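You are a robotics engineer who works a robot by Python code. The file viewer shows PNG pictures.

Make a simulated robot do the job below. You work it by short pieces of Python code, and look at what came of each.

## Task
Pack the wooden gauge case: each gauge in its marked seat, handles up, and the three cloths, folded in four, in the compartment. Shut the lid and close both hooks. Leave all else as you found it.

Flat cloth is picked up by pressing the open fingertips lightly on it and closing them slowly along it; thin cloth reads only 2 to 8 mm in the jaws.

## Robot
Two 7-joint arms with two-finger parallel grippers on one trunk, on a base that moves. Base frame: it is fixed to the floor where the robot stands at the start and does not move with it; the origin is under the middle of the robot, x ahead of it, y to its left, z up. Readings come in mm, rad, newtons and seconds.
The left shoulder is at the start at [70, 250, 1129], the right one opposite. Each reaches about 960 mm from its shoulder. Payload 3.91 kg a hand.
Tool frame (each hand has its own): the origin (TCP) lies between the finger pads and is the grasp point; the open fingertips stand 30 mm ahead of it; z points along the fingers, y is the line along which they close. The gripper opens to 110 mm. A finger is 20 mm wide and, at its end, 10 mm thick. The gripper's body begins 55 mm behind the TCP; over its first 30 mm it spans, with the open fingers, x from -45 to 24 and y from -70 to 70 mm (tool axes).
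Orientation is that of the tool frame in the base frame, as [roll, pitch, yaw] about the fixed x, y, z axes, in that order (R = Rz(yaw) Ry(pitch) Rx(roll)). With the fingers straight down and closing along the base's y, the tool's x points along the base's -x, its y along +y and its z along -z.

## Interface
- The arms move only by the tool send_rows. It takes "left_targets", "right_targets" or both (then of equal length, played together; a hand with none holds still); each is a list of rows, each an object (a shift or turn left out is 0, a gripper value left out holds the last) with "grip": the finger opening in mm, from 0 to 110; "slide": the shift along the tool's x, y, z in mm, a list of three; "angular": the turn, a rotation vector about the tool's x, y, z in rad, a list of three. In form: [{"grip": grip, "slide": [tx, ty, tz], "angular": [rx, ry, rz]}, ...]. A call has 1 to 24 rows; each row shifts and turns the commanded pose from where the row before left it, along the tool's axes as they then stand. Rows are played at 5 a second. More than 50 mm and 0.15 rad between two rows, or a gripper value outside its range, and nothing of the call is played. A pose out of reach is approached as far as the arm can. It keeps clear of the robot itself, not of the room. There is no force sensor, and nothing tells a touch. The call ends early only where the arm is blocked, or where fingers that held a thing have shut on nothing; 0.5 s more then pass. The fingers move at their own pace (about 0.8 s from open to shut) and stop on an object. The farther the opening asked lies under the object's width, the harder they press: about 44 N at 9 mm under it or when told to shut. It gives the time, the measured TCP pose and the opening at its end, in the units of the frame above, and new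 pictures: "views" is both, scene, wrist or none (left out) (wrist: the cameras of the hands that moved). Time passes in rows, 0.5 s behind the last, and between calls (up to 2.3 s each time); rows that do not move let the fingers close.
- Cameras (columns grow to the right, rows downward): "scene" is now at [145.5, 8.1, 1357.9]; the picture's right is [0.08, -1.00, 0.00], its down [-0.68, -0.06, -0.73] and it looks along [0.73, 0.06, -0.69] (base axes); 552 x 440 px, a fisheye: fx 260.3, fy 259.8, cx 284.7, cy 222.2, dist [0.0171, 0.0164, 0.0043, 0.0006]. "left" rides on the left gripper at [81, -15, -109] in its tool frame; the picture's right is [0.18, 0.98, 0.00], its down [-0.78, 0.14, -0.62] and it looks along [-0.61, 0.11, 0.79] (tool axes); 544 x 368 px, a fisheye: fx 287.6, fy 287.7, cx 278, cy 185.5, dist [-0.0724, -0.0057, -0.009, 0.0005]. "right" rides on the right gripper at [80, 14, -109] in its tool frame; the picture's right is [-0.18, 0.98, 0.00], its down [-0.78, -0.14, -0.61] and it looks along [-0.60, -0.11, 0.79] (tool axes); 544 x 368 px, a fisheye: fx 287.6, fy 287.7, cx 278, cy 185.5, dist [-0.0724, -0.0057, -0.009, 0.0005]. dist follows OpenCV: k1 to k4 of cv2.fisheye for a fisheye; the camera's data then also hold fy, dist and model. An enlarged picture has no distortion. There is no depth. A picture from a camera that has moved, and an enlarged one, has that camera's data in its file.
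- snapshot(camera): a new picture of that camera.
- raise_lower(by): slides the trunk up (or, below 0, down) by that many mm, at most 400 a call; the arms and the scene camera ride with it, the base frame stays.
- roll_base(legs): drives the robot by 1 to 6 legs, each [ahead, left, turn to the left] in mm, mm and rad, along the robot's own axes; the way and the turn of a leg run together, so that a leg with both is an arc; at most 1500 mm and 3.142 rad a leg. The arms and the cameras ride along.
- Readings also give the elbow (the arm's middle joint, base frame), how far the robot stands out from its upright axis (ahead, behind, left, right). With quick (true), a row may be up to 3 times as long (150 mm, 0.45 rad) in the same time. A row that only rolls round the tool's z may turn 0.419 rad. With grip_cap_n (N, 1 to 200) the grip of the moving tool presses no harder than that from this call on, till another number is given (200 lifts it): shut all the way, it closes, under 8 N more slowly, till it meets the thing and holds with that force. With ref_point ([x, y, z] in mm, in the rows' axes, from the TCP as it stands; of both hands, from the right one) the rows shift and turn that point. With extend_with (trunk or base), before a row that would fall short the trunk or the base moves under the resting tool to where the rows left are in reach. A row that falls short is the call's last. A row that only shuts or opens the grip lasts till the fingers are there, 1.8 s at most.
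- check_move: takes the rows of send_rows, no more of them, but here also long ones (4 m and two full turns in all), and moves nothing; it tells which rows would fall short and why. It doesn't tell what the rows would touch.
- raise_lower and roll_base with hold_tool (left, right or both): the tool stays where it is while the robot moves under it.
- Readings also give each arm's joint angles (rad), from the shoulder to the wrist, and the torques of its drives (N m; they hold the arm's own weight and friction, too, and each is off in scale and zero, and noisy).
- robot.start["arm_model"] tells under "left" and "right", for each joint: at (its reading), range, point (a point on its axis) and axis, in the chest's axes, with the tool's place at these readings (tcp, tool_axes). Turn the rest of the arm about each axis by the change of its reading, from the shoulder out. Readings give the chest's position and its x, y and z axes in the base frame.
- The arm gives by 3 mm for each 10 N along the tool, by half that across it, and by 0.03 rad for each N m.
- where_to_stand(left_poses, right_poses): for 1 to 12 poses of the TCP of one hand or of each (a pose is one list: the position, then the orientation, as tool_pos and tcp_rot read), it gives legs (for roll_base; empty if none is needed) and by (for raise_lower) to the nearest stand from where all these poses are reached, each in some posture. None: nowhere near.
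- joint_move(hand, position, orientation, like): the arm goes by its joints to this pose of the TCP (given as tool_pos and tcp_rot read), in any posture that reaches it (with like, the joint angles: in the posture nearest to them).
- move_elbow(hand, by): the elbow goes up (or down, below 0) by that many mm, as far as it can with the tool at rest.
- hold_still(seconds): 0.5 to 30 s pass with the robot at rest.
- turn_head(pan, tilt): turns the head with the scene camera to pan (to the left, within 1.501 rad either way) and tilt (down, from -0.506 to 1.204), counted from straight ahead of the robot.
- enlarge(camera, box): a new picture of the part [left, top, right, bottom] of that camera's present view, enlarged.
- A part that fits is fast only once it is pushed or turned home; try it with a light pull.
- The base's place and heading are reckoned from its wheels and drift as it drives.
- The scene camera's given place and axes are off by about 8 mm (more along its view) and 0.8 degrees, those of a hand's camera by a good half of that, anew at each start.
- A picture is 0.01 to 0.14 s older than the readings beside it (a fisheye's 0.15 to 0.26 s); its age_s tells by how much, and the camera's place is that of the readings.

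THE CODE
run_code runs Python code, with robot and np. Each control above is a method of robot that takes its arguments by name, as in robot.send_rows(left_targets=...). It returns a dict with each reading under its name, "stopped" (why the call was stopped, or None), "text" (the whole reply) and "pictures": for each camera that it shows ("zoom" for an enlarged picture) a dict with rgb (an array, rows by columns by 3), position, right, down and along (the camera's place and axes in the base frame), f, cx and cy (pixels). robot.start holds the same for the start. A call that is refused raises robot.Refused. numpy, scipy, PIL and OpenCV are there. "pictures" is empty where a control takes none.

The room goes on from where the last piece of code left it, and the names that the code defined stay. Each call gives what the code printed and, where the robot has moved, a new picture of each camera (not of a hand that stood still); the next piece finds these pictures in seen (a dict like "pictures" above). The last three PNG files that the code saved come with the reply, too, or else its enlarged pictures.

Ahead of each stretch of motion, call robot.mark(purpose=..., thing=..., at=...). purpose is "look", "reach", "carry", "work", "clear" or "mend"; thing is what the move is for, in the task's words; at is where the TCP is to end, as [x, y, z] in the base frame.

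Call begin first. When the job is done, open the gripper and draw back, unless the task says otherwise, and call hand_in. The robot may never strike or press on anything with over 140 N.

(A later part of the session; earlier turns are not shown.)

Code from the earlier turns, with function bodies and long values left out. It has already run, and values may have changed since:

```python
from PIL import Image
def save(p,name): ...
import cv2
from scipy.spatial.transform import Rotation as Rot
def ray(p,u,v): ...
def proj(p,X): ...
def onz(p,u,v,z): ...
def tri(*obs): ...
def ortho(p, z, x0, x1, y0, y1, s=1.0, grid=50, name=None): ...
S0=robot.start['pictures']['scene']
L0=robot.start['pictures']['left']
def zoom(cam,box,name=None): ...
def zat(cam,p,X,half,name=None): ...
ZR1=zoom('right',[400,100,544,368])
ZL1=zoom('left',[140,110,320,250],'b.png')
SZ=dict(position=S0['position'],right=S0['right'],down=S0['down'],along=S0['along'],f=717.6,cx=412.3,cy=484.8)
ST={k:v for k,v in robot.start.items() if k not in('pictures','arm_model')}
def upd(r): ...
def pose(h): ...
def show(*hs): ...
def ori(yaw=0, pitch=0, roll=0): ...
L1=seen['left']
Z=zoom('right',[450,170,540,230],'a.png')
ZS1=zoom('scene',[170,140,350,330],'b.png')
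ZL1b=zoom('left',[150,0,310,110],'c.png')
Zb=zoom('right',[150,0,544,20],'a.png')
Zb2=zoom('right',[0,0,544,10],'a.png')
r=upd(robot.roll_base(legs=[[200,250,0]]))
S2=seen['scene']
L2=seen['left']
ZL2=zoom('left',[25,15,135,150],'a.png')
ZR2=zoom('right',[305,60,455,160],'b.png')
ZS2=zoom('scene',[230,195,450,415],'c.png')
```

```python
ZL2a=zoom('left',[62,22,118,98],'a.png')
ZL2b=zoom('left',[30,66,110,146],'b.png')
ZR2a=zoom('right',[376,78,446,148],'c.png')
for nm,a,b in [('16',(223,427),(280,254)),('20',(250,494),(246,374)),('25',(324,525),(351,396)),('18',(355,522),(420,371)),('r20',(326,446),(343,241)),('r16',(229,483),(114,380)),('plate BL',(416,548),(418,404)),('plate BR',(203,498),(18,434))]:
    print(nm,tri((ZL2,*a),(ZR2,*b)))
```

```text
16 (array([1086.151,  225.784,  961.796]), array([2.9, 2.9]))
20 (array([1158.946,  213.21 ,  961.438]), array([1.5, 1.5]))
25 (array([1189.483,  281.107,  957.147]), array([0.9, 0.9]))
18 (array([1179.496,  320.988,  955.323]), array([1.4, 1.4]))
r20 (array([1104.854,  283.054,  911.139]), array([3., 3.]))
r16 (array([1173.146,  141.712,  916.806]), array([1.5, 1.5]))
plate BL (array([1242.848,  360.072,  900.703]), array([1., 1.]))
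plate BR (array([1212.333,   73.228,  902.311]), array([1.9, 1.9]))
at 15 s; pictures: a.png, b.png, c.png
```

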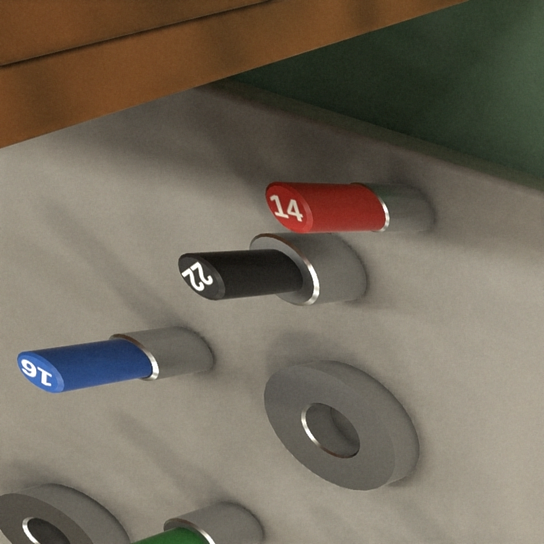

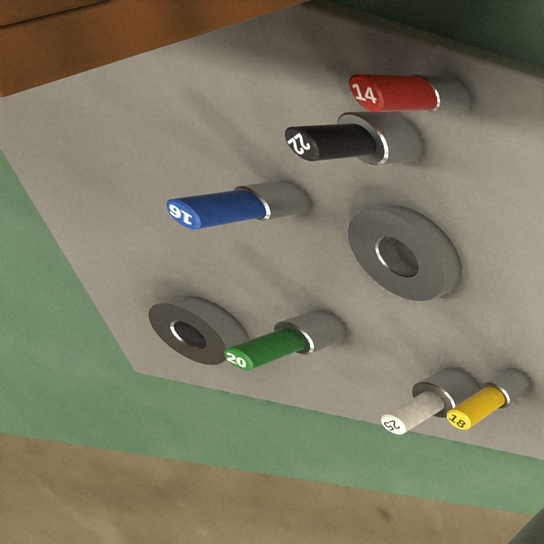

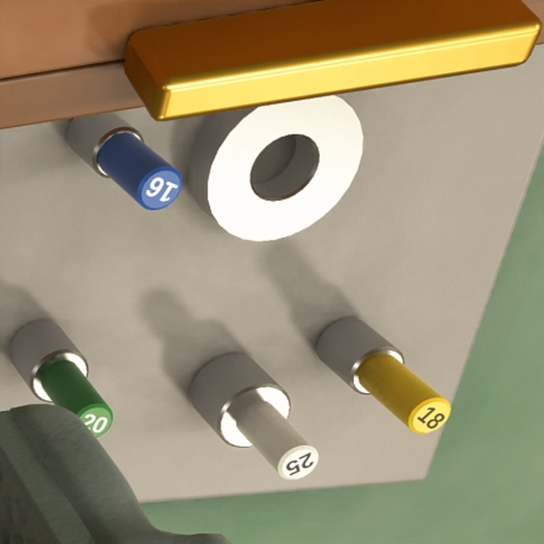

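```python
ZHl=zoom('scene',[125,70,245,190],'a.png')
ZHr=zoom('scene',[385,50,530,200],'b.png')
ZL2c=zoom('left',[0,0,140,110],'c.png')
ZR2c=zoom('right',[205,0,544,120])
```

```text
at 15 s; pictures: a.png, b.png, c.png
```

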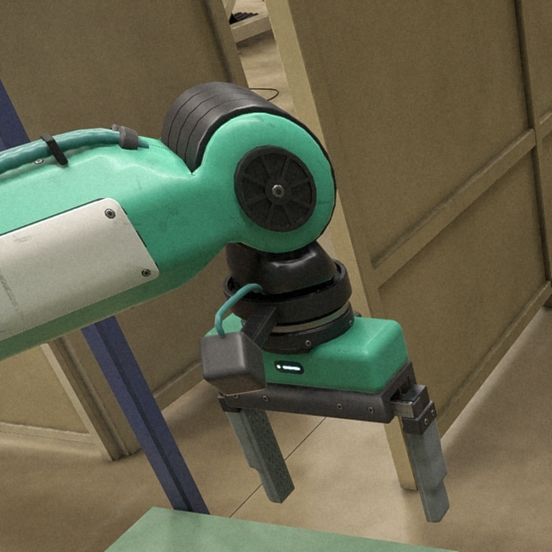

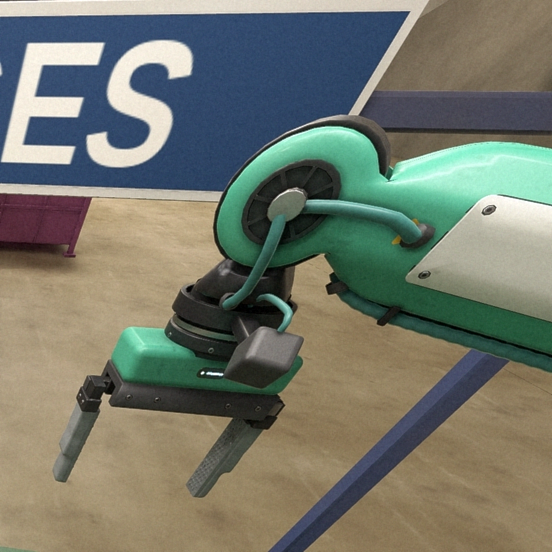

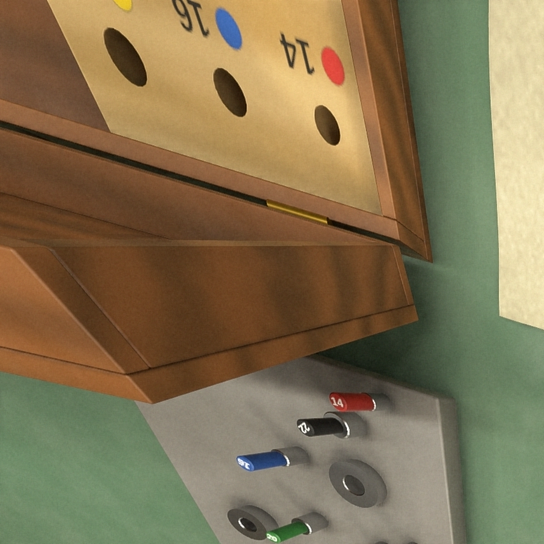

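```python
def mark(p,pts,name=None,col=(255,0,0),im=None,r=3):
    im=np.ascontiguousarray(p['rgb']).copy() if im is None else im
    for X in pts:
        u,v=proj(p,X)
        if np.isfinite(u) and abs(u)<5000 and abs(v)<5000: cv2.drawMarker(im,(int(round(u)),int(round(v))),col,cv2.MARKER_CROSS,2*r+1,1)
    if name: Image.fromarray(im).save(name)
    return im
FT={}
ims=[]
for h,boxes in (('left',([110,100,200,190],[345,135,435,225])),('right',([125,148,215,238],[350,118,440,208]))):
    p0,R0_=pose(h); row=[]
    for b,sg in zip(boxes,(-1,1)):
        z=zoom(h,b); FT[h,sg]=z
        pts=[p0+R0_.apply([x,sg*y,zz]) for x in(-10,10) for y,zz in((55,30),(65,30),(55,0),(55,-30))]
        row.append(mark(z,pts))
    Image.fromarray(np.hstack(row)).save('a.png' if h=='left' else 'b.png')
```

```text
at 15 s; pictures: a.png, b.png
```

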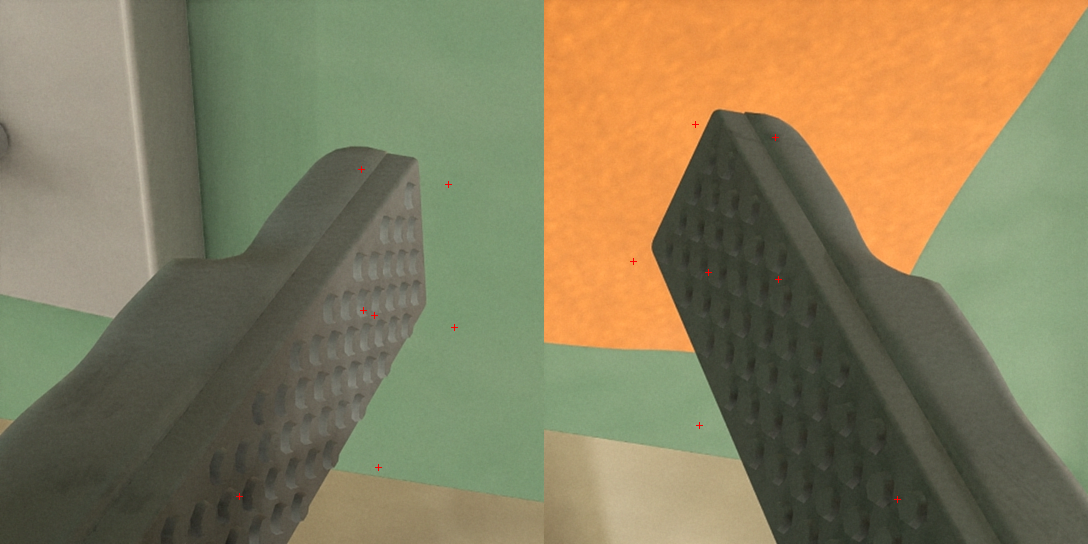

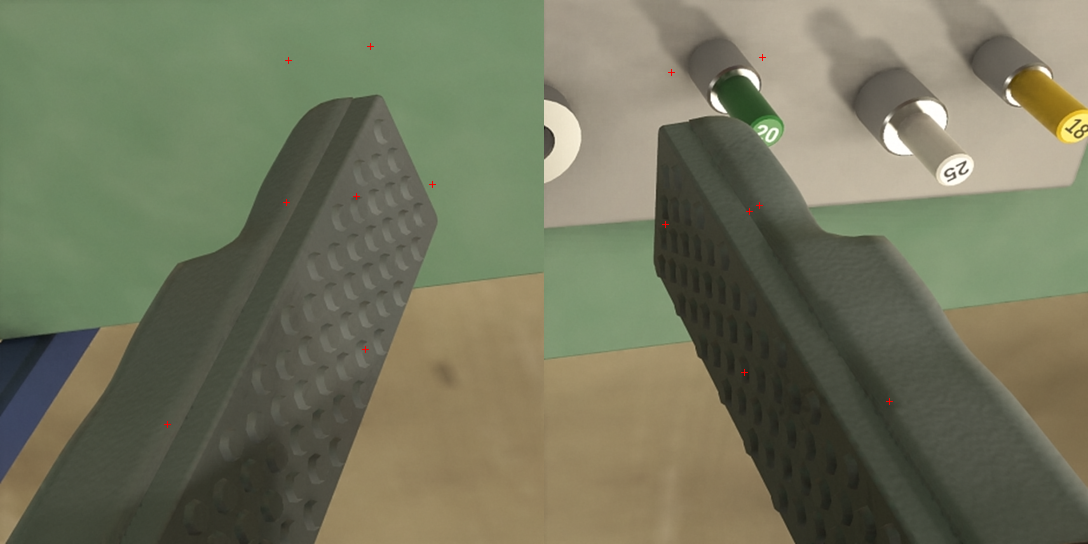

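```python
from scipy.optimize import least_squares
def corr(p,c,base=None):
    q=dict(p); M=np.array([p['right'],p['down'],p['along']]).T
    U,_,Vt=np.linalg.svd(M); M=U@Vt
    pos=np.array(p['position'])+M@c[:3]; M=M@Rot.from_rotvec(c[3:6]).as_matrix()
    if base is not None:
        o,b=base; Rz=Rot.from_euler('z',b[2]).as_matrix(); o=np.array([o[0],o[1],0])
        pos=o+Rz@(pos-o)+np.array([b[0],b[1],0]); M=Rz@M
    q['position']=pos; q['right'],q['down'],q['along']=M.T
    return q
OBS=[]
def ob(p,cam,st,**k): OBS.append((p,cam,st,k))
ob(SZ,'scene',0,h14=(181,356),h16=(229,359),h18=(278,362),h20=(163,385),h22=(214,388),h25=(266,391),d14=(163,367),d16=(213,370),d18=(263,373),d20=(145,396),d22=(196,400),d25=(250,404),p20=(142,415),p16=(224,422),cFL=(76,439),cFR=(469,466),lTL=(128,119),lTR=(492,133),bRR=(313,347))
ob(ZR1,'right',0,p20=(427,72),p16=(373,80),h14=(384,122),h25=(335,110),cFL=(487,43),lTL=(514,261))
ob(ZL1,'left',0,p20=(351,337),p16=(115,303),d25=(93,367),d22=(236,387),d20=(374,407),cFL=(505,263))
ob(ZS1,'scene',1,h14=(163,283),h16=(210,291),h18=(258,300),h20=(142,322),h22=(191,331),h25=(241,341),d14=(145,296),d16=(192,305),d18=(241,314),d20=(121,337),d22=(172,346),d25=(223,356),p20=(113,369),p16=(193,385),cFL=(47,399),cFR=(437,483),bRR=(294,281),pinR=(429,80),pinL=(186,49))
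ob(ZL1b,'left',1,h14=(428,355),h16=(308,328),h18=(183,300),h20=(453,214),h22=(320,181),h25=(181,146),d14=(464,308),d16=(340,280),d18=(210,249),d20=(494,158),d22=(356,121),d25=(211,84),bRR=(118,366),cRL=(497,471))
ob(Z,'right',1,pinR=(101,254),g25=(156,259))
ob(ZS2,'scene',2,h14=(108,227),h16=(151,236),h18=(195,246),h20=(97,271),h22=(143,281),h25=(190,293),d14=(94,242),d16=(138,252),d18=(183,262),d20=(82,288),d22=(129,299),d25=(177,310),p20=(83,330),p16=(159,350),cFL=(28,371),cFR=(416,473),bRR=(222,224),g25=(180,36),lTL=(89,50),lTR=(453,106),pinR=(384,75),pinL=(149,38),cRL=(85,183))
ob(ZL2,'left',2,h14=(301,115),h16=(211,85),h18=(115,52),d14=(306,61),d16=(210,26),bRR=(101,121),g16=(223,427),g20=(250,494),g25=(324,525),g18=(355,522),r20=(326,446),r16=(229,483),plBL=(416,548),plBR=(203,498))
ob(ZL2b,'left',2,g16=(183,214),g20=(236,360),g25=(392,425),g18=(457,421),r20=(396,256),r16=(187,334))
ob(ZR2,'right',2,g16=(280,254),g20=(246,374),g25=(351,396),g18=(420,371),r20=(343,241),r16=(114,380),plBL=(418,404),plBR=(18,434))
ob(ZR2a,'right',2,g16=(160,188),g25=(299,463),g18=(431,416),r20=(286,167))
FOBS={'left':[(-1,10,(418,157)),(-1,-10,(426,303)),(1,10,(171,109)),(1,-10,(107,247))],'right':[(-1,10,(381,94)),(-1,-10,(438,221)),(1,10,(115,127)),(1,-10,(110,267))]}
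FP={h:pose(h) for h in('left','right')}
ORG={0:(0,0),1:(250,0),2:(452,253)}
names=sorted({n for o in OBS for n in o[3]})
X0=[]
for n in names: X0.append(tri(*[(o[0],*o[3][n]) for o in OBS if n in o[3]])[0])
cams=['scene','left','right']
def unpack(x):
    C={c:x[6*i:6*i+6]*[1,1,1,.001,.001,.001] for i,c in enumerate(cams)}
    B={0:x[18:21]*[1,1,.001],1:x[21:24]*[1,1,.001],2:np.zeros(3)}
    return C,B,dict(zip(names,x[24:].reshape(-1,3)))
def resid(x):
    C,B,P=unpack(x); r=[]
    for p,c,s,k in OBS:
        q=corr(p,C[c],(ORG[s],B[s]))
        for n,uv in k.items(): r+=list((proj(q,P[n])-uv)/1.2)
    for h in FOBS:
        for sg,xx,uv in FOBS[h]:
            r+=list((proj(corr(FT[h,sg],C[h]),FP[h][0]+FP[h][1].apply([xx,sg*55,30]))-uv)/5)
    r+=list(x[:6]/[6,6,8,10,10,10])+list(x[6:12]/[4,4,4,6,6,6])+list(x[12:18]/[4,4,4,6,6,6])+list(x[18:24]/[8,8,10,6,6,8])
    return np.array(r)
sol=least_squares(resid,np.r_[np.zeros(24),np.ravel(X0)],loss='soft_l1')
C,B,P=unpack(sol.x); print(C,B); print('rms',np.sqrt(np.mean(sol.fun**2)))
for n in names: print(n,P[n].round(1))
for p,c,s,k in OBS:
    q=corr(p,C[c],(ORG[s],B[s])); print(c,s,{n:(proj(q,P[n])-uv).round(0).tolist() for n,uv in k.items() if np.linalg.norm(proj(q,P[n])-uv)>2.5})
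for h in FOBS:
    print(h,[(proj(corr(FT[h,sg],C[h]),FP[h][0]+FP[h][1].apply([xx,sg*55,30]))-uv).round(0).tolist() for sg,xx,uv in FOBS[h]])
```

```text
{'scene': array([-2.911, -2.74 , -8.117,  0.005,  0.008, -0.   ]), 'left': array([-1.268,  0.899,  8.421, -0.   ,  0.01 ,  0.001]), 'right': array([-1.538, -5.751, -4.051, -0.006,  0.008,  0.008])} {0: array([ 1.44 ,  3.424, -0.003]), 1: array([ 1.629,  1.734, -0.001]), 2: array([0., 0., 0.])}
rms 0.6580150357743904
bRR [896.4 191.6 886.4]
cFL [683.  394.9 899. ]
cFR [672.8  -5.9 899.4]
cRL [902.4 387.8 922. ]
d14 [839.6 359.2 884.9]
d16 [838.3 298.8 885.2]
d18 [836.7 238.3 885. ]
d20 [779.6 360.5 885.2]
d22 [778.  300.1 885.2]
d25 [776.9 239.8 884.8]
g16 [1088.9  234.1  954. ]
g18 [1181.1  329.   954.2]
g20 [1163.   220.9  955. ]
g25 [1191.4  289.4  954. ]
h14 [863.6 345.7 884.8]
h16 [862.4 285.3 884.8]
h18 [860.8 225.1 884.6]
h20 [803.  346.8 885.3]
h22 [801.6 286.6 885.7]
h25 [800.  226.8 885.8]
lTL [ 968.5  386.2 1119.6]
lTR [ 960.8  -12.8 1119.9]
p16 [729.7 255.3 895.4]
p20 [731.8 345.2 895. ]
pinL [ 985.4  317.9 1135. ]
pinR [ 981.9   57.2 1132. ]
plBL [1243.9  368.6  898.8]
plBR [1219.2   77.9  891.2]
r16 [1177.1  147.8  909.2]
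r20 [1107.2  291.5  909.3]
scene 0 {}
right 0 {'h14': [-7.0, 2.0]}
left 0 {}
scene 1 {}
left 1 {}
right 1 {}
scene 2 {}
left 2 {'bRR': [-0.0, 3.0]}
left 2 {}
right 2 {}
right 2 {}
left [[-1.0, -1.0], [-1.0, 7.0], [2.0, -3.0], [-2.0, 3.0]]
right [[-0.0, 1.0], [4.0, 5.0], [-1.0, -8.0], [-1.0, -4.0]]
at 15 s; pictures: none, as the robot has not moved
```

```python
def cc(p,cam,st=2): return corr(p,C[cam],(ORG[st],B[st]))
zl=cc(ZL2a,'left'); zb=cc(ZL2b,'left'); zr=cc(ZR2a,'right')
P['g14']=onz(zl,289,208,954.2);P['g22']=onz(zl,202,276,954.2); print(P['g14'],P['g22'],onz(zl,40,372,954.2),onz(zb,365,93,954.2),onz(zb,301,143,954.2))
def ony(p,u,v,n,X):
    d=ray(p,u,v);o=p['position'];return o+d*((np.array(X)-o)@n)/(d@n)
cy_=np.array([np.sin(0.0255),np.cos(0.0255),0]); cx_=np.array([cy_[1],-cy_[0],0])
z=cc(ZL2c,'left')
for nm,uv in dict(lid_top_in=(48,249),lid_top_panel=(133,374),lid_top_back=(152,403),lid_bot_back=(417,320),lid_bot_in=(399,244),case_rear_top=(398,246),case_rear_bot=(431,262)).items(): print(nm,ony(z,*uv,cy_,P['cFL']))
for uv in [(440,398),(456,396),(304,353)]: print('plate',onz(z,*uv,894),onz(z,*uv,845))
# cloth corners
for nm,a,b in [('orFR',(200,260),(301,16)),('orFL',(133,245),(459,71)),('orBR',(230,200),(265,178))]:
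    print(nm,tri((cc(S2,'scene'),*a),(cc(L2,'left'),*b)))
print('cream FR',tri((cc(S0,'scene',0),149,226),(cc(L0,'left',0),379,131),(cc(S2,'scene'),207,383)))
print('cream BR',tri((cc(S2,'scene'),247,289),(cc(L1,'left',1),328,109),(cc(ZL2,'left'),459,291)))
# overlay cylinders
def cyl(p,c,r,z,im,col=(255,0,255)):
    t=np.linspace(0,2*np.pi,60); pts=np.c_[c[0]+r*np.cos(t),c[1]+r*np.sin(t),np.full(60,z)]
    uv=proj(p,pts); cv2.polylines(im,[np.round(uv*16).astype(np.int32)],True,col,1,cv2.LINE_AA,4)
ims=[]
for p in (zl,zr):
    im=p['rgb'].copy()
    for n in (14,16,18,20,22,25):
        g=P['g%d'%n]; cyl(p,g,6,954.2,im); cyl(p,g,n/2,916,im); cyl(p,g,n/2,894,im,(0,255,255))
    cyl(p,P['r20'],24,909.3,im);cyl(p,P['r20'],10,909.3,im);cyl(p,P['r20'],24,894,im,(0,255,255));cyl(p,P['r16'],19,909.3,im);cyl(p,P['r16'],8,909.3,im)
    ims.append(im)
Image.fromarray(np.hstack(ims)).save('a.png')
p=cc(ZL1b,'left',1); im=p['rgb'].copy()
for n in (14,16,18,20,22,25): cyl(p,P['h%d'%n],n/2,P['h%d'%n][2],im); cyl(p,P['h%d'%n],n/2,865,im,(0,255,255))
Image.fromarray(im).resize((1088,1088),Image.BICUBIC).save('b.png')
```

```text
[1022.691  340.714  954.2  ] [1047.366  304.745  954.2  ] [1088.557  234.697  954.2  ] [1022.648  340.255  954.2  ] [1047.305  304.279  954.2  ]
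lid_top_in [ 973.162  387.514 1116.618]
lid_top_panel [1005.222  386.696 1114.911]
lid_top_back [1014.676  386.455 1114.646]
lid_bot_back [955.425 387.967 894.038]
lid_bot_in [914.188 389.018 901.795]
case_rear_top [915.713 388.979 903.728]
case_rear_bot [911.726 389.081 853.813]
plate [1009.28   396.364  894.   ] [1013.336  371.811  845.   ]
plate [1004.746  412.472  894.   ] [1008.217  389.996  845.   ]
plate [997.274 278.323 894.   ] [999.782 238.546 845.   ]
orFR (array([995.718, 622.088, 860.078]), array([1.8, 1.8]))
orFL (array([994.456, 900.47 , 863.58 ]), array([4.2, 4.2]))
orBR (array([1282.164,  618.323,  864.871]), array([2.4, 2.4]))
cream FR (array([646.917, 474.875, 845.506]), array([1.3, 3. , 1.8]))
cream BR (array([934.602, 447.306, 851.354]), array([0.9, 2.4, 1.6]))
at 15 s; pictures: a.png, b.png
```

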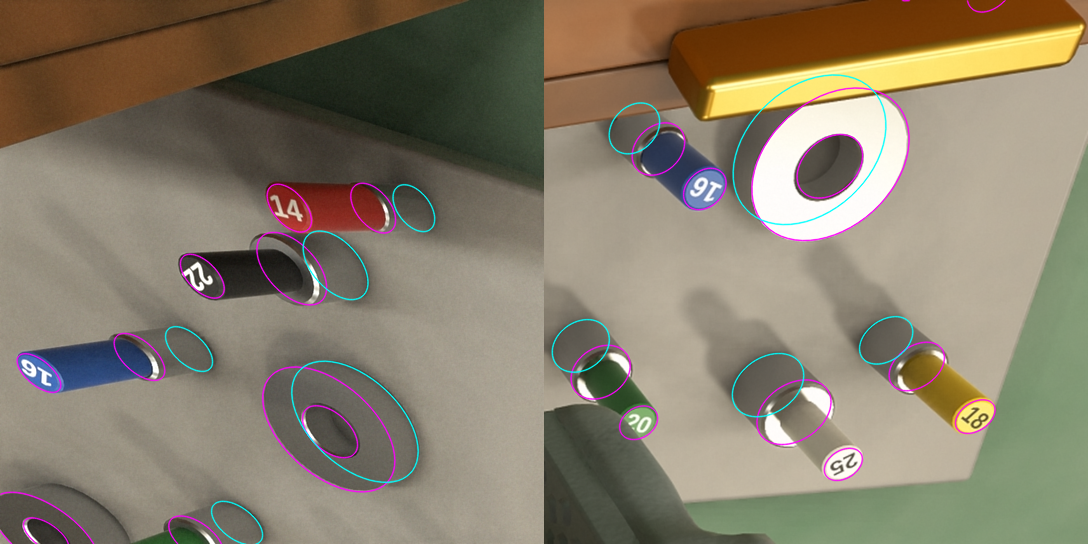

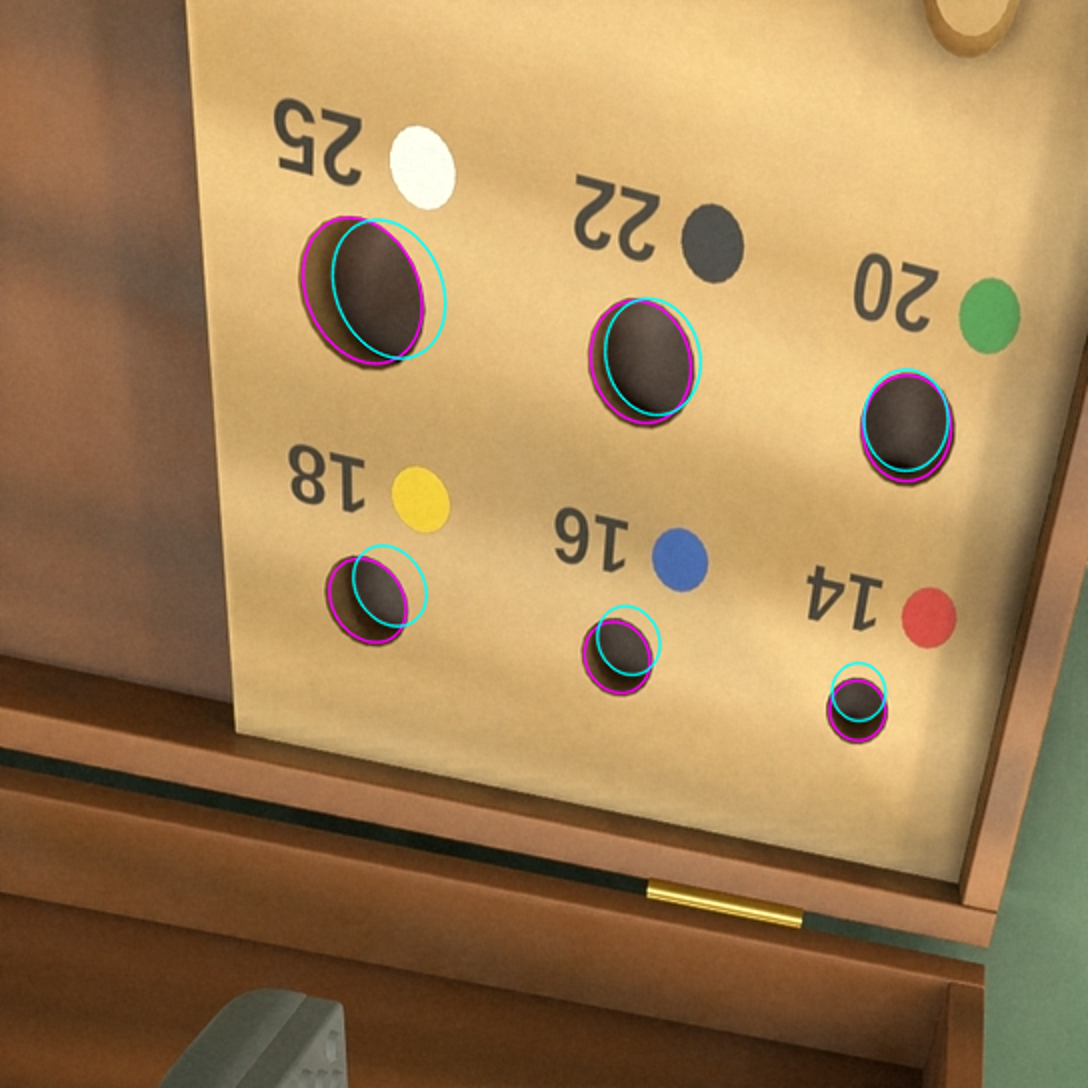

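```python
AM=robot.start['arm_model']
def chest():
    return np.array(ST['chest position'],float),np.array(ST['chest axes'],float).T
def fk(h,q,ch=None):
    m=AM[h]; cp,cR=ch or chest()
    R=np.eye(3); t=np.zeros(3); pts=[]; ax=[]
    for i in range(7):
        p=np.array(m['point'][i]); a=np.array(m['axis'][i]); a=a/np.linalg.norm(a)
        pts.append(R@p+t); ax.append(R@a)
        Ri=cv2.Rodrigues(a*(q[i]-m['at'][i]))[0]
        t=R@(p-Ri@p)+t; R=R@Ri
    tcp=R@np.array(m['tcp'])+t; Rt=R@np.array(m['tool_axes']).T
    return cR@tcp+cp,cR@Rt,np.array(pts)@cR.T+cp,np.array(ax)@cR.T
for h in('left','right'):
    f=fk(h,ST[h+'_joint angles']); print(h,f[0]-pose(h)[0],f[2][3]-ST[h+'_elbow'],(Rot.from_matrix(f[1]).inv()*pose(h)[1]).as_rotvec(),'wrist in tool',pose(h)[1].inv().apply(f[2][5]-pose(h)[0]))
def boxlines(p,im,p0,R,lo,hi,col=(255,0,255)):
    import itertools
    cs=np.array(list(itertools.product(*zip(lo,hi))),float); uv=proj(p,p0+R.apply(cs))
    for i in range(8):
        for j in range(i):
            if np.sum(cs[i]!=cs[j])==1: cv2.line(im,tuple(np.round(uv[i]).astype(int)),tuple(np.round(uv[j]).astype(int)),col,1,cv2.LINE_AA)
def circ(p,im,c,a,r,col=(255,255,0)):
    a=a/np.linalg.norm(a); u=np.cross(a,[.3,.5,.8]); u/=np.linalg.norm(u); v=np.cross(a,u); t=np.linspace(0,2*np.pi,50)[:,None]
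    cv2.polylines(im,[np.round(proj(p,c+r*np.cos(t)*u+r*np.sin(t)*v)).astype(np.int32)],True,col,1,cv2.LINE_AA)
ims=[]
for h,zz in(('left',ZHl),('right',ZHr)):
    p=cc(zz,'scene'); im=p['rgb'].copy(); p0,R=pose(h); f=fk(h,ST[h+'_joint angles'])
    boxlines(p,im,p0,R,(-45,-70,-90),(24,70,-55))
    s=-1 if h=='left' else 1
    boxlines(p,im,p0,R,(62,s*15-20,-150),(110,s*15+20,-100),(255,0,0))
    for y in(-1,1): boxlines(p,im,p0,R,(-10,y*55,-55),(10,y*65,30),(0,255,255))
    w=p0+R.apply([0,0,-196])
    for d in(-45,45): circ(p,im,w+d*f[3][5],f[3][5],48)
    circ(p,im,p0+R.apply([0,0,-125]),R.apply([0,0,1]),42)
    circ(p,im,w+0.35*(f[2][4]-f[2][5]),f[3][4],50,(0,0,255))
    ims.append(im)
Image.fromarray(np.hstack(ims)).save('a.png')
```

```text
left [-4.32  -1.005  3.13 ] [0.038 0.365 0.503] [-0.     0.003 -0.002] wrist in tool [   4.806   -0.95  -193.145]
right [-4.126 -0.656  3.063] [-0.008  0.251  0.386] [ 0.     0.004 -0.   ] wrist in tool [   5.049   -0.642 -193.042]
at 15 s; pictures: a.png
```

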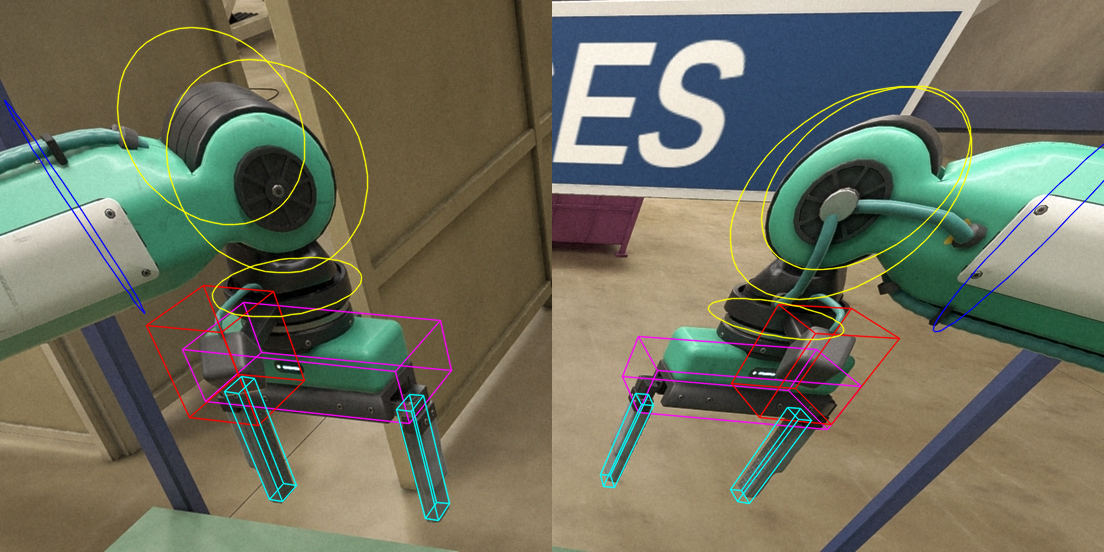

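```python
from scipy.spatial.transform import Slerp
from scipy.ndimage import uniform_filter1d
CASE0=np.array([683.,394.9,899.])
def boxpts(o,ex,ey,ez,st=6):
    n=[max(2,int(np.linalg.norm(e)/st)+1) for e in(ex,ey,ez)]
    g=np.stack(np.meshgrid(*[np.linspace(0,1,k) for k in n],indexing='ij'),-1).reshape(-1,3)
    g=g[((g==0)|(g==1)).any(1)]
    return np.array(o)+g@np.array([ex,ey,ez])
up=np.array([0,0,1.]); la=np.radians(15.2); lu=cx_*np.sin(la)+up*np.cos(la); lb=cx_*np.cos(la)-up*np.sin(la)
LO=np.array([912.,389,903])
OB={'lid':np.vstack([boxpts(LO,lb*44,-cy_*401,lu*226),boxpts(LO+lu*226-cy_*175+lb*5,lb*25,-cy_*52,lu*24,4),
     boxpts([982,315,1115],[7,0,0],[0,7,0],[3,0,22],3),boxpts([979,54,1115],[7,0,0],[0,7,0],[3,0,22],3)]),
    'case':np.vstack([boxpts(CASE0,cx_*10,-cy_*400,-up*50),boxpts(CASE0+cx_*220,cx_*10,-cy_*400,-up*50),boxpts(CASE0,cx_*230,-cy_*10,-up*50),boxpts(CASE0-cy_*390,cx_*230,-cy_*10,-up*50)])}
def cylpts(c,r,z0,z1):
    return np.array([[c[0]+r*np.cos(t),c[1]+r*np.sin(t),z] for t in np.arange(0,6.28,.5) for z in np.linspace(z0,z1,5)])
for n in(14,16,18,20,22,25): OB['g%d'%n]=np.vstack([cylpts(P['g%d'%n],6,918,954),cylpts(P['g%d'%n],n/2,894,918)])
OB['r20']=cylpts(P['r20'],24,894,909);OB['r16']=cylpts(P['r16'],20,894,909)
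def dbox(L,lo,hi):
    d=np.maximum(np.array(lo)-L,L-np.array(hi)); return (np.linalg.norm(np.maximum(d,0),axis=1)+np.minimum(d.max(1),0)).min()
def dcap(X,a,b,r):
    t=np.clip((X-a)@(b-a)/((b-a)@(b-a)),0,1); return np.linalg.norm(X-a-t[:,None]*(b-a),axis=1).min()-r
def clearance(h,p,R,g,q=None,skip=(),held=0):
    out=[]; s=-1 if h=='left' else 1
    f=fk(h,q) if q is not None else None
    for n,X in OB.items():
        if n in skip: continue
        L=R.inv().apply(X-p); w=max(58,g/2+16)
        c={'body':dbox(L,(-45,-w,-95),(24,w,-55)),'cam':dbox(L,(40,s*15-18,-145),(102,s*15+18,-97)),
           'flange':dcap(L,np.array([0,0,-128.]),np.array([0,0,-196.]),40),
           'fing':min(dbox(L*[1,k,1],(-10,g/2,z0),(10,g/2+t,z1)) for k in(1,-1) for t,z0,z1 in((10,5,30),(16,-55,5)))}
        if held: c['held']=dcap(X,p,p-up*held,12)
        if f is not None:
            o=p-f[0]; c['fore']=dcap(X,f[2][3],f[2][5]+o+45*(f[2][4]-f[2][5])/np.linalg.norm(f[2][4]-f[2][5]),46); c['wrist']=dcap(X,f[2][5]+o-15*f[3][5],f[2][5]+o+15*f[3][5],40)
            c['upper']=dcap(X,f[2][1],f[2][3],60)
        k=min(c,key=c.get); out.append((round(float(c[k]),1),n,k))
    return sorted(out)
def swivel(h,f):
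    S,E,W=f[2][1],f[2][3],f[2][5]; a=(W-S)/np.linalg.norm(W-S); o=np.cross(up,a); o/=np.linalg.norm(o); u=np.cross(a,o)
    if h=='right': o=-o
    return np.arctan2((E-S)@u,(E-S)@o)
def ik(h,p,R,sw,q0=None,ch=None):
    q0=np.array(ST[h+'_joint angles'] if q0 is None else q0,float); rg=np.array(AM[h]['range']); M=R.as_matrix()
    def rs(q):
        f=fk(h,q,ch); return np.r_[f[0]-p+[4,0,-3],200*Rot.from_matrix(M.T@f[1]).as_rotvec(),20*(swivel(h,f)-sw)]
    s=least_squares(rs,np.clip(q0,rg[:,0]+.03,rg[:,1]-.03),bounds=(rg[:,0]+.02,rg[:,1]-.02),max_nfev=60)
    return s.x,np.linalg.norm(s.fun[:6])
def gen(h,wps,start=None,smooth=1.6):
    # wps: (pos,R,grip[,speed factor]); returns absolute poses per row
    p0,R0=start[:2] if start else pose(h); g0=start[2] if start else GR[h]
    ps=[np.array(p0,float)];Rs=[R0];gs=[g0];ts=[0.]
    for w in wps:
        p=np.array(w[0],float);R=w[1] if w[1] is not None else Rs[-1];g=w[2] if len(w)>2 and w[2] is not None else gs[-1];sp=w[3] if len(w)>3 else 1
        ts.append(ts[-1]+max(np.linalg.norm(p-ps[-1])/47,(Rs[-1].inv()*R).magnitude()/0.143,0.05)/sp); ps.append(p);Rs.append(R);gs.append(g)
    ts=np.array(ts); dt=0.05; t=np.arange(-smooth,ts[-1]+smooth+dt,dt); tc=np.clip(t,0,ts[-1])
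    Q=Slerp(ts,Rot.concatenate(Rs))(tc).as_quat()
    for i in range(1,len(Q)):
        if Q[i]@Q[i-1]<0: Q[i]*=-1
    A=np.c_[np.array([np.interp(tc,ts,np.array(ps)[:,k]) for k in range(3)]).T,Q,np.interp(tc,ts,gs)]
    if smooth>0: A=uniform_filter1d(A,int(smooth/dt)|1,axis=0,mode='nearest')
    T0,T1=-smooth/2,ts[-1]+smooth/2; n=max(1,int(np.ceil(T1-T0-1e-6))); tt=np.linspace(T0,T1,n+1)[1:]
    A=np.array([np.interp(tt,t,A[:,k]) for k in range(8)]).T
    out=[(a[:3],Rot.from_quat(a[3:7]),a[7]) for a in A]; out[-1]=(ps[-1],Rs[-1],gs[-1])
    return out
GR={'left':110.,'right':110.}
def torows(h,seq,start=None):
    p,R=start[:2] if start else pose(h); rows=[]; g0=GR[h]
    for p1,R1,g in seq:
        r={'slide':[float(x) for x in R.inv().apply(p1-p)],'angular':[float(x) for x in (R.inv()*R1).as_rotvec()]}
        if abs(g-g0)>1e-6: r['grip']=float(np.clip(g,0,110)); g0=g
        rows.append(r); p,R=p1,R1
    return rows
def play(seqs,views='none',**kw):
    n=max(len(s) for s in seqs.values()); rows={h:torows(h,s+[s[-1]]*(n-len(s))) for h,s in seqs.items()}
    k=int(np.ceil(n/24)); m=int(np.ceil(n/k))
    for i in range(0,n,m):
        r=upd(robot.send_rows(**{h+'_targets':rows[h][i:i+m] for h in rows},views=views if i+m>=n else 'none',**kw))
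        for h,s in seqs.items(): GR[h]=s[min(i+m,len(s))-1][2]
        if r.get('stopped'): print(r['text']); break
    for h,s in seqs.items(): print(h,'rows',len(s),'at',ST[h+'_tool_pos'],'err',(pose(h)[0]-s[-1][0]).round(1),(pose(h)[1]*s[-1][1].inv()).as_rotvec().round(3),'open',ST[h+'_opening'],'sw',round(np.degrees(swivel(h,fk(h,ST[h+'_joint angles'])))),'q',ST[h+'_joint angles'])
    return r
def go(h,*wps,views='none',smooth=1.6,**kw): return play({h:gen(h,wps,smooth=smooth)},views,**kw)
def chk(h,seq,sw=None,skip=(),held=0,ch=None,q=None,step=1):
    q=ST[h+'_joint angles'] if q is None else q
    if sw is None: sw=swivel(h,fk(h,q))
    res=[]
    for i,(p,R,g) in list(enumerate(seq))[::-1][::step][::-1]:
        q,e=ik(h,p,R,sw,q,ch); res.append((clearance(h,p,R,g,q,skip,held)[0],i,round(e,1)))
    print('min',sorted(res)[:3],'max ikerr',max(r[2] for r in res),'q',q.round(2)); return q
print([np.degrees(swivel(h,fk(h,ST[h+'_joint angles']))) for h in('left','right')])
d=np.radians
cp0=list(ST['chest position'])
for dz in(100,140):
  ST['chest position']=[cp0[0],cp0[1],cp0[2]+dz]
  for h,n,yaw,a,z in[('left','g14',-180,27,962),('left','g22',-180,15,962),('left','g16',-120,0,962),('left','g18',-90,0,962),('left','g25',-90,0,962),('left','r20',-120,0,927),('right','g20',-90,0,962),('right','r16',-90,0,927)]:
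    R=ori(d(yaw),d(a)); p=np.r_[P[n][:2],z]
    if a: p=np.r_[P[n][:2],945]-R.apply([0,0,18])
    for sw in(0,40):
        q0=np.array(ST[h+'_joint angles']); q0[6]+=d(yaw)*(1 if h=='left' else -1)
        q,e=ik(h,p,R,d(sw),q0); print(dz,h,n,sw,round(e,1),q.round(2),clearance(h,p,R,28 if n[0]=='g' else 64,q,skip=(n,))[:2])
ST['chest position']=cp0
```

```text
[np.float64(-4.007550788653009), np.float64(7.334988468851237)]
100 left g14 0 0.0 [ 1.23  0.32 -1.67  1.19  1.71 -1.56 -2.28] [(4.3, 'g22', 'fing'), (22.8, 'lid', 'body')]
100 left g14 40 0.0 [ 1.58  0.16 -2.35  1.19  2.32 -1.2  -2.45] [(4.3, 'g22', 'fing'), (22.8, 'lid', 'body')]
100 left g22 0 0.0 [ 1.26  0.28 -1.69  1.24  1.57 -1.43 -2.18] [(10.9, 'g14', 'fing'), (27.9, 'lid', 'fore')]
100 left g22 40 0.0 [ 1.61  0.12 -2.35  1.24  2.18 -1.03 -2.31] [(10.9, 'g14', 'fing'), (30.9, 'lid', 'body')]
100 left g16 0 0.0 [ 1.28  0.14 -1.72  1.18  1.37 -1.29 -1.  ] [(18.2, 'lid', 'fore'), (34.2, 'r20', 'fing')]
100 left g16 40 0.0 [ 1.61 -0.02 -2.34  1.18  1.96 -0.89 -1.04] [(20.3, 'lid', 'body'), (34.2, 'r20', 'fing')]
100 left g18 0 0.0 [ 1.27  0.18 -1.65  0.89  1.42 -1.28 -0.83] [(22.3, 'g25', 'fing'), (40.2, 'r20', 'fing')]
100 left g18 40 0.0 [ 1.54  0.07 -2.32  0.89  2.08 -0.98 -0.89] [(22.3, 'g25', 'fing'), (40.2, 'r20', 'fing')]
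100 left g25 0 0.0 [ 1.28  0.06 -1.66  0.74  1.45 -1.28 -0.86] [(23.8, 'g18', 'fing'), (42.9, 'r20', 'fing')]
100 left g25 40 0.0 [ 1.49 -0.04 -2.32  0.74  2.13 -1.03 -0.92] [(23.8, 'g18', 'fing'), (42.9, 'r20', 'fing')]
100 left r20 0 0.0 [ 1.22  0.22 -1.71  1.14  1.34 -1.24 -1.11] [(5.1, 'g22', 'fing'), (8.4, 'lid', 'fore')]
100 left r20 40 0.0 [ 1.55  0.06 -2.36  1.14  1.94 -0.86 -1.14] [(5.1, 'g22', 'fing'), (27.7, 'g25', 'fing')]
100 right g20 0 0.0 [ 1.28  0.12 -1.68  0.9  -1.72  1.28 -0.75] [(37.8, 'lid', 'fore'), (38.4, 'g16', 'fing')]
100 right g20 40 0.0 [ 1.54 -0.01 -2.33  0.9  -1.07  0.98 -0.81] [(38.4, 'g16', 'fing'), (48.4, 'g25', 'fing')]
100 right r16 0 0.0 [ 1.23  0.2  -1.65  0.86 -1.74  1.24 -0.87] [(17.1, 'lid', 'fore'), (51.5, 'g20', 'body')]
100 right r16 40 0.0 [ 1.48  0.09 -2.33  0.86 -1.08  0.94 -0.93] [(51.5, 'g20', 'body'), (59.1, 'lid', 'fore')]
140 left g14 0 0.0 [ 1.18  0.29 -1.69  1.11  1.68 -1.52 -2.32] [(4.3, 'g22', 'fing'), (22.8, 'lid', 'body')]
140 left g14 40 0.0 [ 1.5   0.14 -2.36  1.11  2.31 -1.18 -2.48] [(4.3, 'g22', 'fing'), (22.8, 'lid', 'body')]
140 left g22 0 0.0 [ 1.21  0.25 -1.71  1.17  1.54 -1.38 -2.22] [(10.9, 'g14', 'fing'), (30.9, 'lid', 'body')]
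140 left g22 40 0.0 [ 1.54  0.09 -2.36  1.17  2.17 -1.   -2.33] [(10.9, 'g14', 'fing'), (30.9, 'lid', 'body')]
140 left g16 0 0.0 [ 1.22  0.12 -1.74  1.11  1.34 -1.24 -1.03] [(20.3, 'lid', 'body'), (34.2, 'r20', 'fing')]
140 left g16 40 0.0 [ 1.53 -0.04 -2.36  1.11  1.95 -0.86 -1.07] [(20.3, 'lid', 'body'), (34.2, 'r20', 'fing')]
140 left g18 0 0.0 [ 1.22  0.14 -1.66  0.79  1.42 -1.23 -0.88] [(22.3, 'g25', 'fing'), (40.2, 'r20', 'fing')]
140 left g18 40 0.0 [ 1.45  0.03 -2.34  0.79  2.09 -0.96 -0.93] [(22.3, 'g25', 'fing'), (40.2, 'r20', 'fing')]
140 left g25 0 0.0 [ 1.22  0.01 -1.68  0.61  1.45 -1.23 -0.92] [(23.8, 'g18', 'fing'), (42.9, 'r20', 'fing')]
140 left g25 40 0.0 [ 1.4  -0.08 -2.34  0.61  2.14 -1.02 -0.97] [(23.8, 'g18', 'fing'), (42.9, 'r20', 'fing')]
140 left r20 0 0.0 [ 1.17  0.19 -1.72  1.05  1.32 -1.19 -1.15] [(5.1, 'g22', 'fing'), (12.5, 'lid', 'fore')]
140 left r20 40 0.0 [ 1.47  0.04 -2.37  1.05  1.94 -0.83 -1.17] [(5.1, 'g22', 'fing'), (27.7, 'g25', 'fing')]
140 right g20 0 0.0 [ 1.22  0.07 -1.69  0.81 -1.73  1.23 -0.79] [(38.4, 'g16', 'fing'), (47.8, 'lid', 'fore')]
140 right g20 40 0.0 [ 1.46 -0.04 -2.35  0.81 -1.06  0.96 -0.85] [(38.4, 'g16', 'fing'), (48.4, 'g25', 'fing')]
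140 right r16 0 0.0 [ 1.17  0.15 -1.66  0.75 -1.74  1.18 -0.93] [(21.8, 'lid', 'fore'), (51.5, 'g20', 'body')]
140 right r16 40 0.0 [ 1.39  0.05 -2.34  0.75 -1.06  0.93 -0.98] [(51.5, 'g20', 'body'), (60.1, 'lid', 'fore')]
at 15 s; pictures: none, as the robot has not moved
```

```python
robot.mark(purpose='reach',thing='plug gauge 18',at=[1181,329,1000])
upd(robot.raise_lower(by=110))
RV=ori(d(-90))
g=P['g18']
seq=gen('left',[([g[0],g[1]+30,1110],RV,36),([g[0],g[1],1002],RV,36)])
chk('left',seq,skip=())
print(robot.check_move(left_targets=torows('left',seq))['text'])
play({'left':seq},views='wrist'); print(ST['chest position'])
```

```text
min [((21.6, 'g18', 'fing'), 14, np.float64(0.0)), ((34.5, 'g18', 'fing'), 13, np.float64(0.0)), ((73.1, 'g18', 'fing'), 12, np.float64(0.0))] max ikerr 0.0 q [ 1.28  0.21 -1.57  0.95  1.37 -1.36 -0.81]
every row is in reach
left rows 15 at [1179.0, 328.5, 1003.7] err [-2.1 -0.5  1.7] [ 0.002  0.004 -0.002] open 36.9 sw 0 q [1.318, 0.213, -1.642, 0.962, 1.435, -1.328, -0.794]
[457.5, 251.4, 1389.1]
at 21 s; pictures: scene, right, left
```

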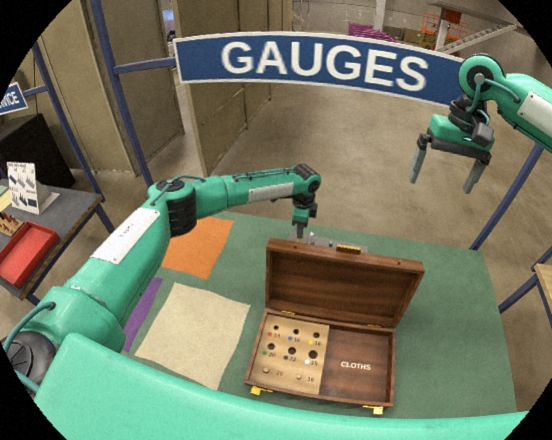

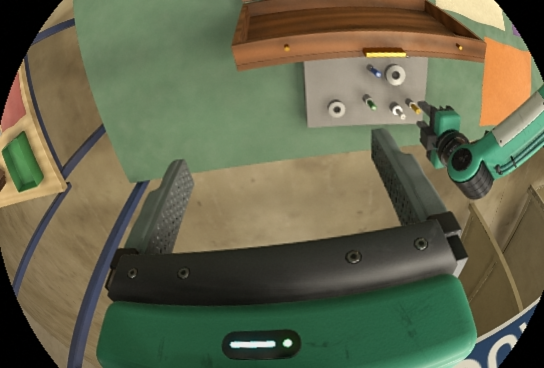

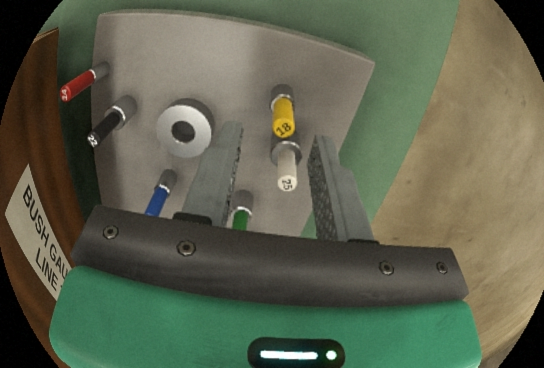

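```python
def cam(h,box=None,name=None):
    p=zoom(h,box) if box is not None else robot.snapshot(camera=h)['pictures'][h]
    p=corr(p,C[h]); 
    if name: save(p,name)
    return p
def camat(h,X,half,name=None):
    p=cam(h); u,v=proj(p,X); H,W=p['rgb'].shape[:2]
    u=min(max(u,half),W-half); v=min(max(v,half),H-half)
    return cam(h,[u-half,v-half,u+half,v+half],name)
za=cam('left',[215,75,345,205]); zb=cam('left',[50,40,220,210])
def ovg(p):
    im=p['rgb'].copy()
    for n in (14,16,18,20,22,25):
        g=P['g%d'%n]; cyl(p,g,6,954.2,im); cyl(p,g,n/2,894.5,im,(0,255,255))
    cyl(p,P['r20'],24,909.3,im);cyl(p,P['r20'],10,909.3,im);cyl(p,P['r16'],20,909.3,im);cyl(p,P['r16'],8,909.3,im)
    return im
p0,R=pose('left'); o=ST['left_opening']/2
ia=mark(za,[p0+R.apply([x,y,30]) for x in(-10,10) for y in(-o,o)],im=ovg(za))
Image.fromarray(np.hstack([ia,ovg(zb)])).save('a.png')
V18=(za,zb,pose('left'),ST['left_opening'])
```

```text
at 21 s; pictures: a.png
```

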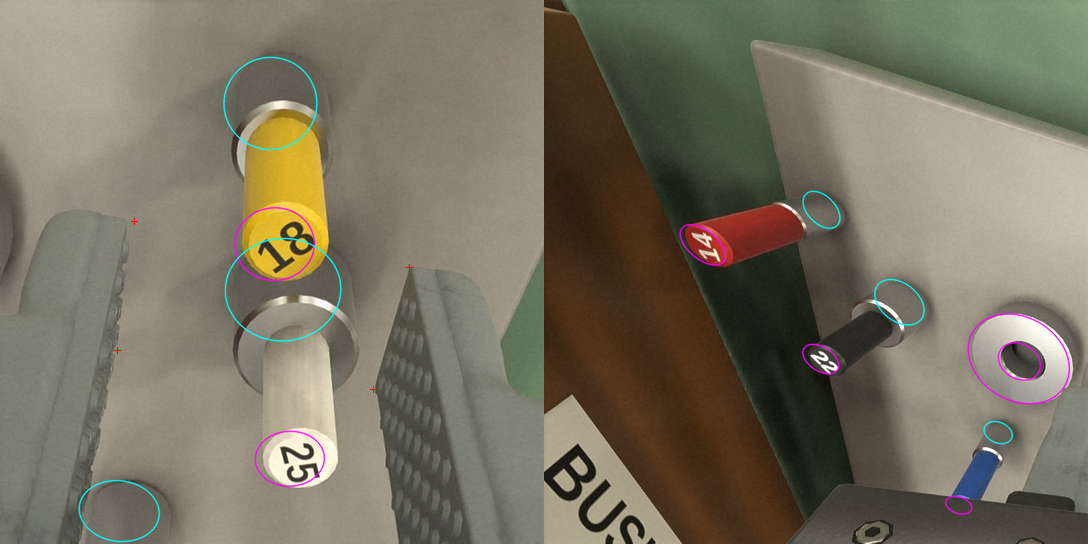

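```python
g=onz(za,286,241,954.2); print(g, onz(za,300,458,954.2))
robot.mark(purpose='reach',thing='plug gauge 18',at=[float(g[0]),float(g[1]),960])
seq=gen('left',[([g[0],g[1],990],RV,None),([g[0],g[1],960],RV,None,0.6)],smooth=1.0)
play({'left':seq})
def grip(h,g,views='none',**kw):
    r=upd(robot.send_rows(**{h+'_targets':[{'grip':float(g)}]},views=views,**kw)); GR[h]=float(g); print(h,'opening',ST[h+'_opening'],ST[h+'_tool_pos']); return r
grip('left',3)
GP=pose('left')
zg=cam('left',[215,95,345,225],'a.png')
```

```text
[1182.758  329.89   954.2  ] [1193.182  289.928  954.2  ]
left rows 3 at [1182.6, 330.3, 960.3] err [-0.2  0.4  0.3] [-0.005 -0.002  0.   ] open 36.9 sw -1 q [1.255, 0.176, -1.639, 0.864, 1.407, -1.267, -0.845]
left opening 12.2 [1183.0, 330.4, 959.8]
at 22 s; pictures: scene, left, a.png
```

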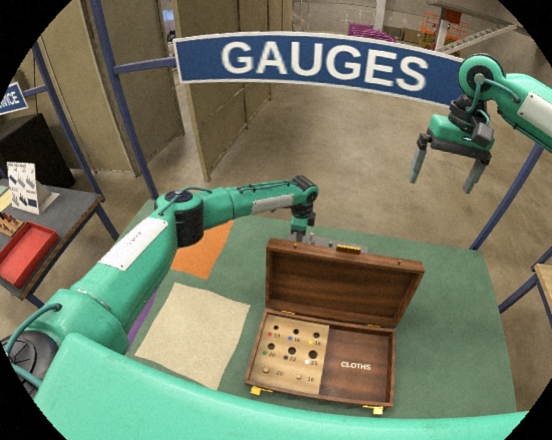

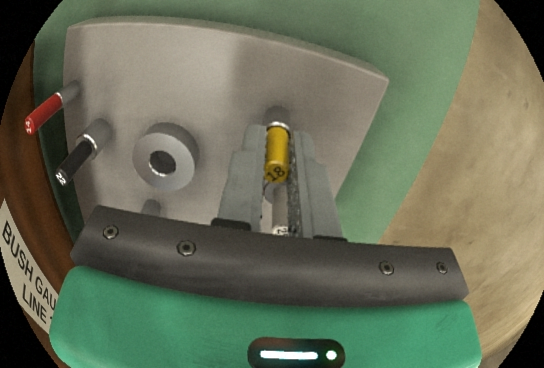

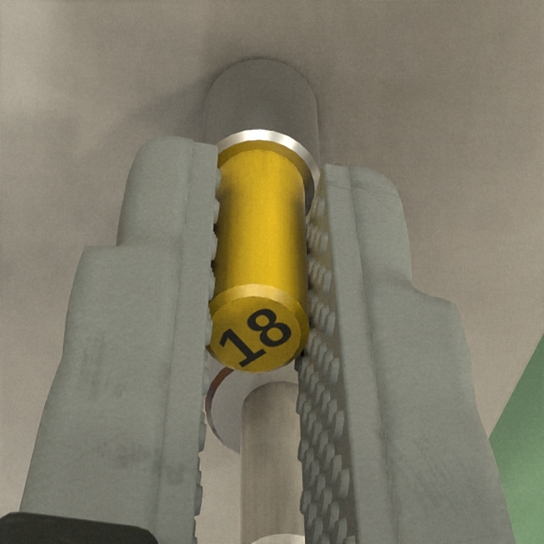

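```python
def carry_path(p0,pe,R0,R1):
    return [([p0[0],p0[1],1045],R0),([1055,470,1085],R1),([915,470,1075],R1),([pe[0]-5,pe[1]+10,1030],R1),([pe[0],pe[1],pe[2]+25],R1),(pe,R1,None,0.5)]
hh=P['h18']; pe=np.r_[hh[:2],885+6+65.3]
seq=gen('left',carry_path(pose('left')[0],pe,RV,RV))
chk('left',seq,skip=('g18',),held=60); print(len(seq))
print([clearance('left',p,R,g,None,('g18',),60)[0] for p,R,g in seq])
```

```text
min [((10.9, 'lid', 'body'), 10, np.float64(0.0)), ((16.9, 'lid', 'body'), 17, np.float64(0.0)), ((17.8, 'g25', 'held'), 0, np.float64(0.0))] max ikerr 0.0 q [ 1.24  0.25 -1.88  1.86  1.13 -1.31  0.15]
18
[(17.8, 'g25', 'held'), (24.5, 'g25', 'held'), (50.7, 'g25', 'held'), (69.1, 'lid', 'body'), (40.4, 'lid', 'body'), (27.1, 'lid', 'body'), (39.3, 'lid', 'body'), (40.3, 'lid', 'body'), (39.2, 'lid', 'body'), (23.6, 'lid', 'body'), (10.9, 'lid', 'body'), (18.5, 'lid', 'body'), (25.8, 'lid', 'body'), (33.2, 'lid', 'body'), (36.3, 'lid', 'body'), (26.9, 'lid', 'body'), (18.7, 'lid', 'body'), (16.9, 'lid', 'body')]
at 22 s; pictures: none, as the robot has not moved
```

```python
def carry_path(p0,pe,R0,R1):
    return [([p0[0],p0[1],1020],R0),([1070,475,1050],R1),([880,475,1040],R1),([pe[0]-12,pe[1]+10,1020],R1),([pe[0],pe[1],pe[2]+22],R1),(pe,R1,None,0.5)]
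seq=gen('left',carry_path(pose('left')[0],pe,RV,RV))
chk('left',seq,skip=('g18',),held=60)
robot.mark(purpose='carry',thing='plug gauge 18',at=[float(x) for x in pe])
play({'left':seq})
zh=cam('left',[235,75,325,165],'a.png')
zs=camat('scene',hh+[0,0,10],30,'b.png')
```

```text
min [((16.9, 'lid', 'body'), 17, np.float64(0.0)), ((17.8, 'g25', 'held'), 0, np.float64(0.0)), ((18.8, 'lid', 'body'), 16, np.float64(0.0))] max ikerr 0.0 q [ 1.24  0.25 -1.88  1.86  1.13 -1.31  0.15]
left rows 18 at [859.9, 224.1, 955.7] err [-0.9 -1.  -0.6] [ 0.003 -0.001  0.   ] open 12.1 sw -8 q [1.134, 0.265, -1.775, 1.848, 1.066, -1.403, 0.103]
at 26 s; pictures: scene, left, a.png, b.png
```

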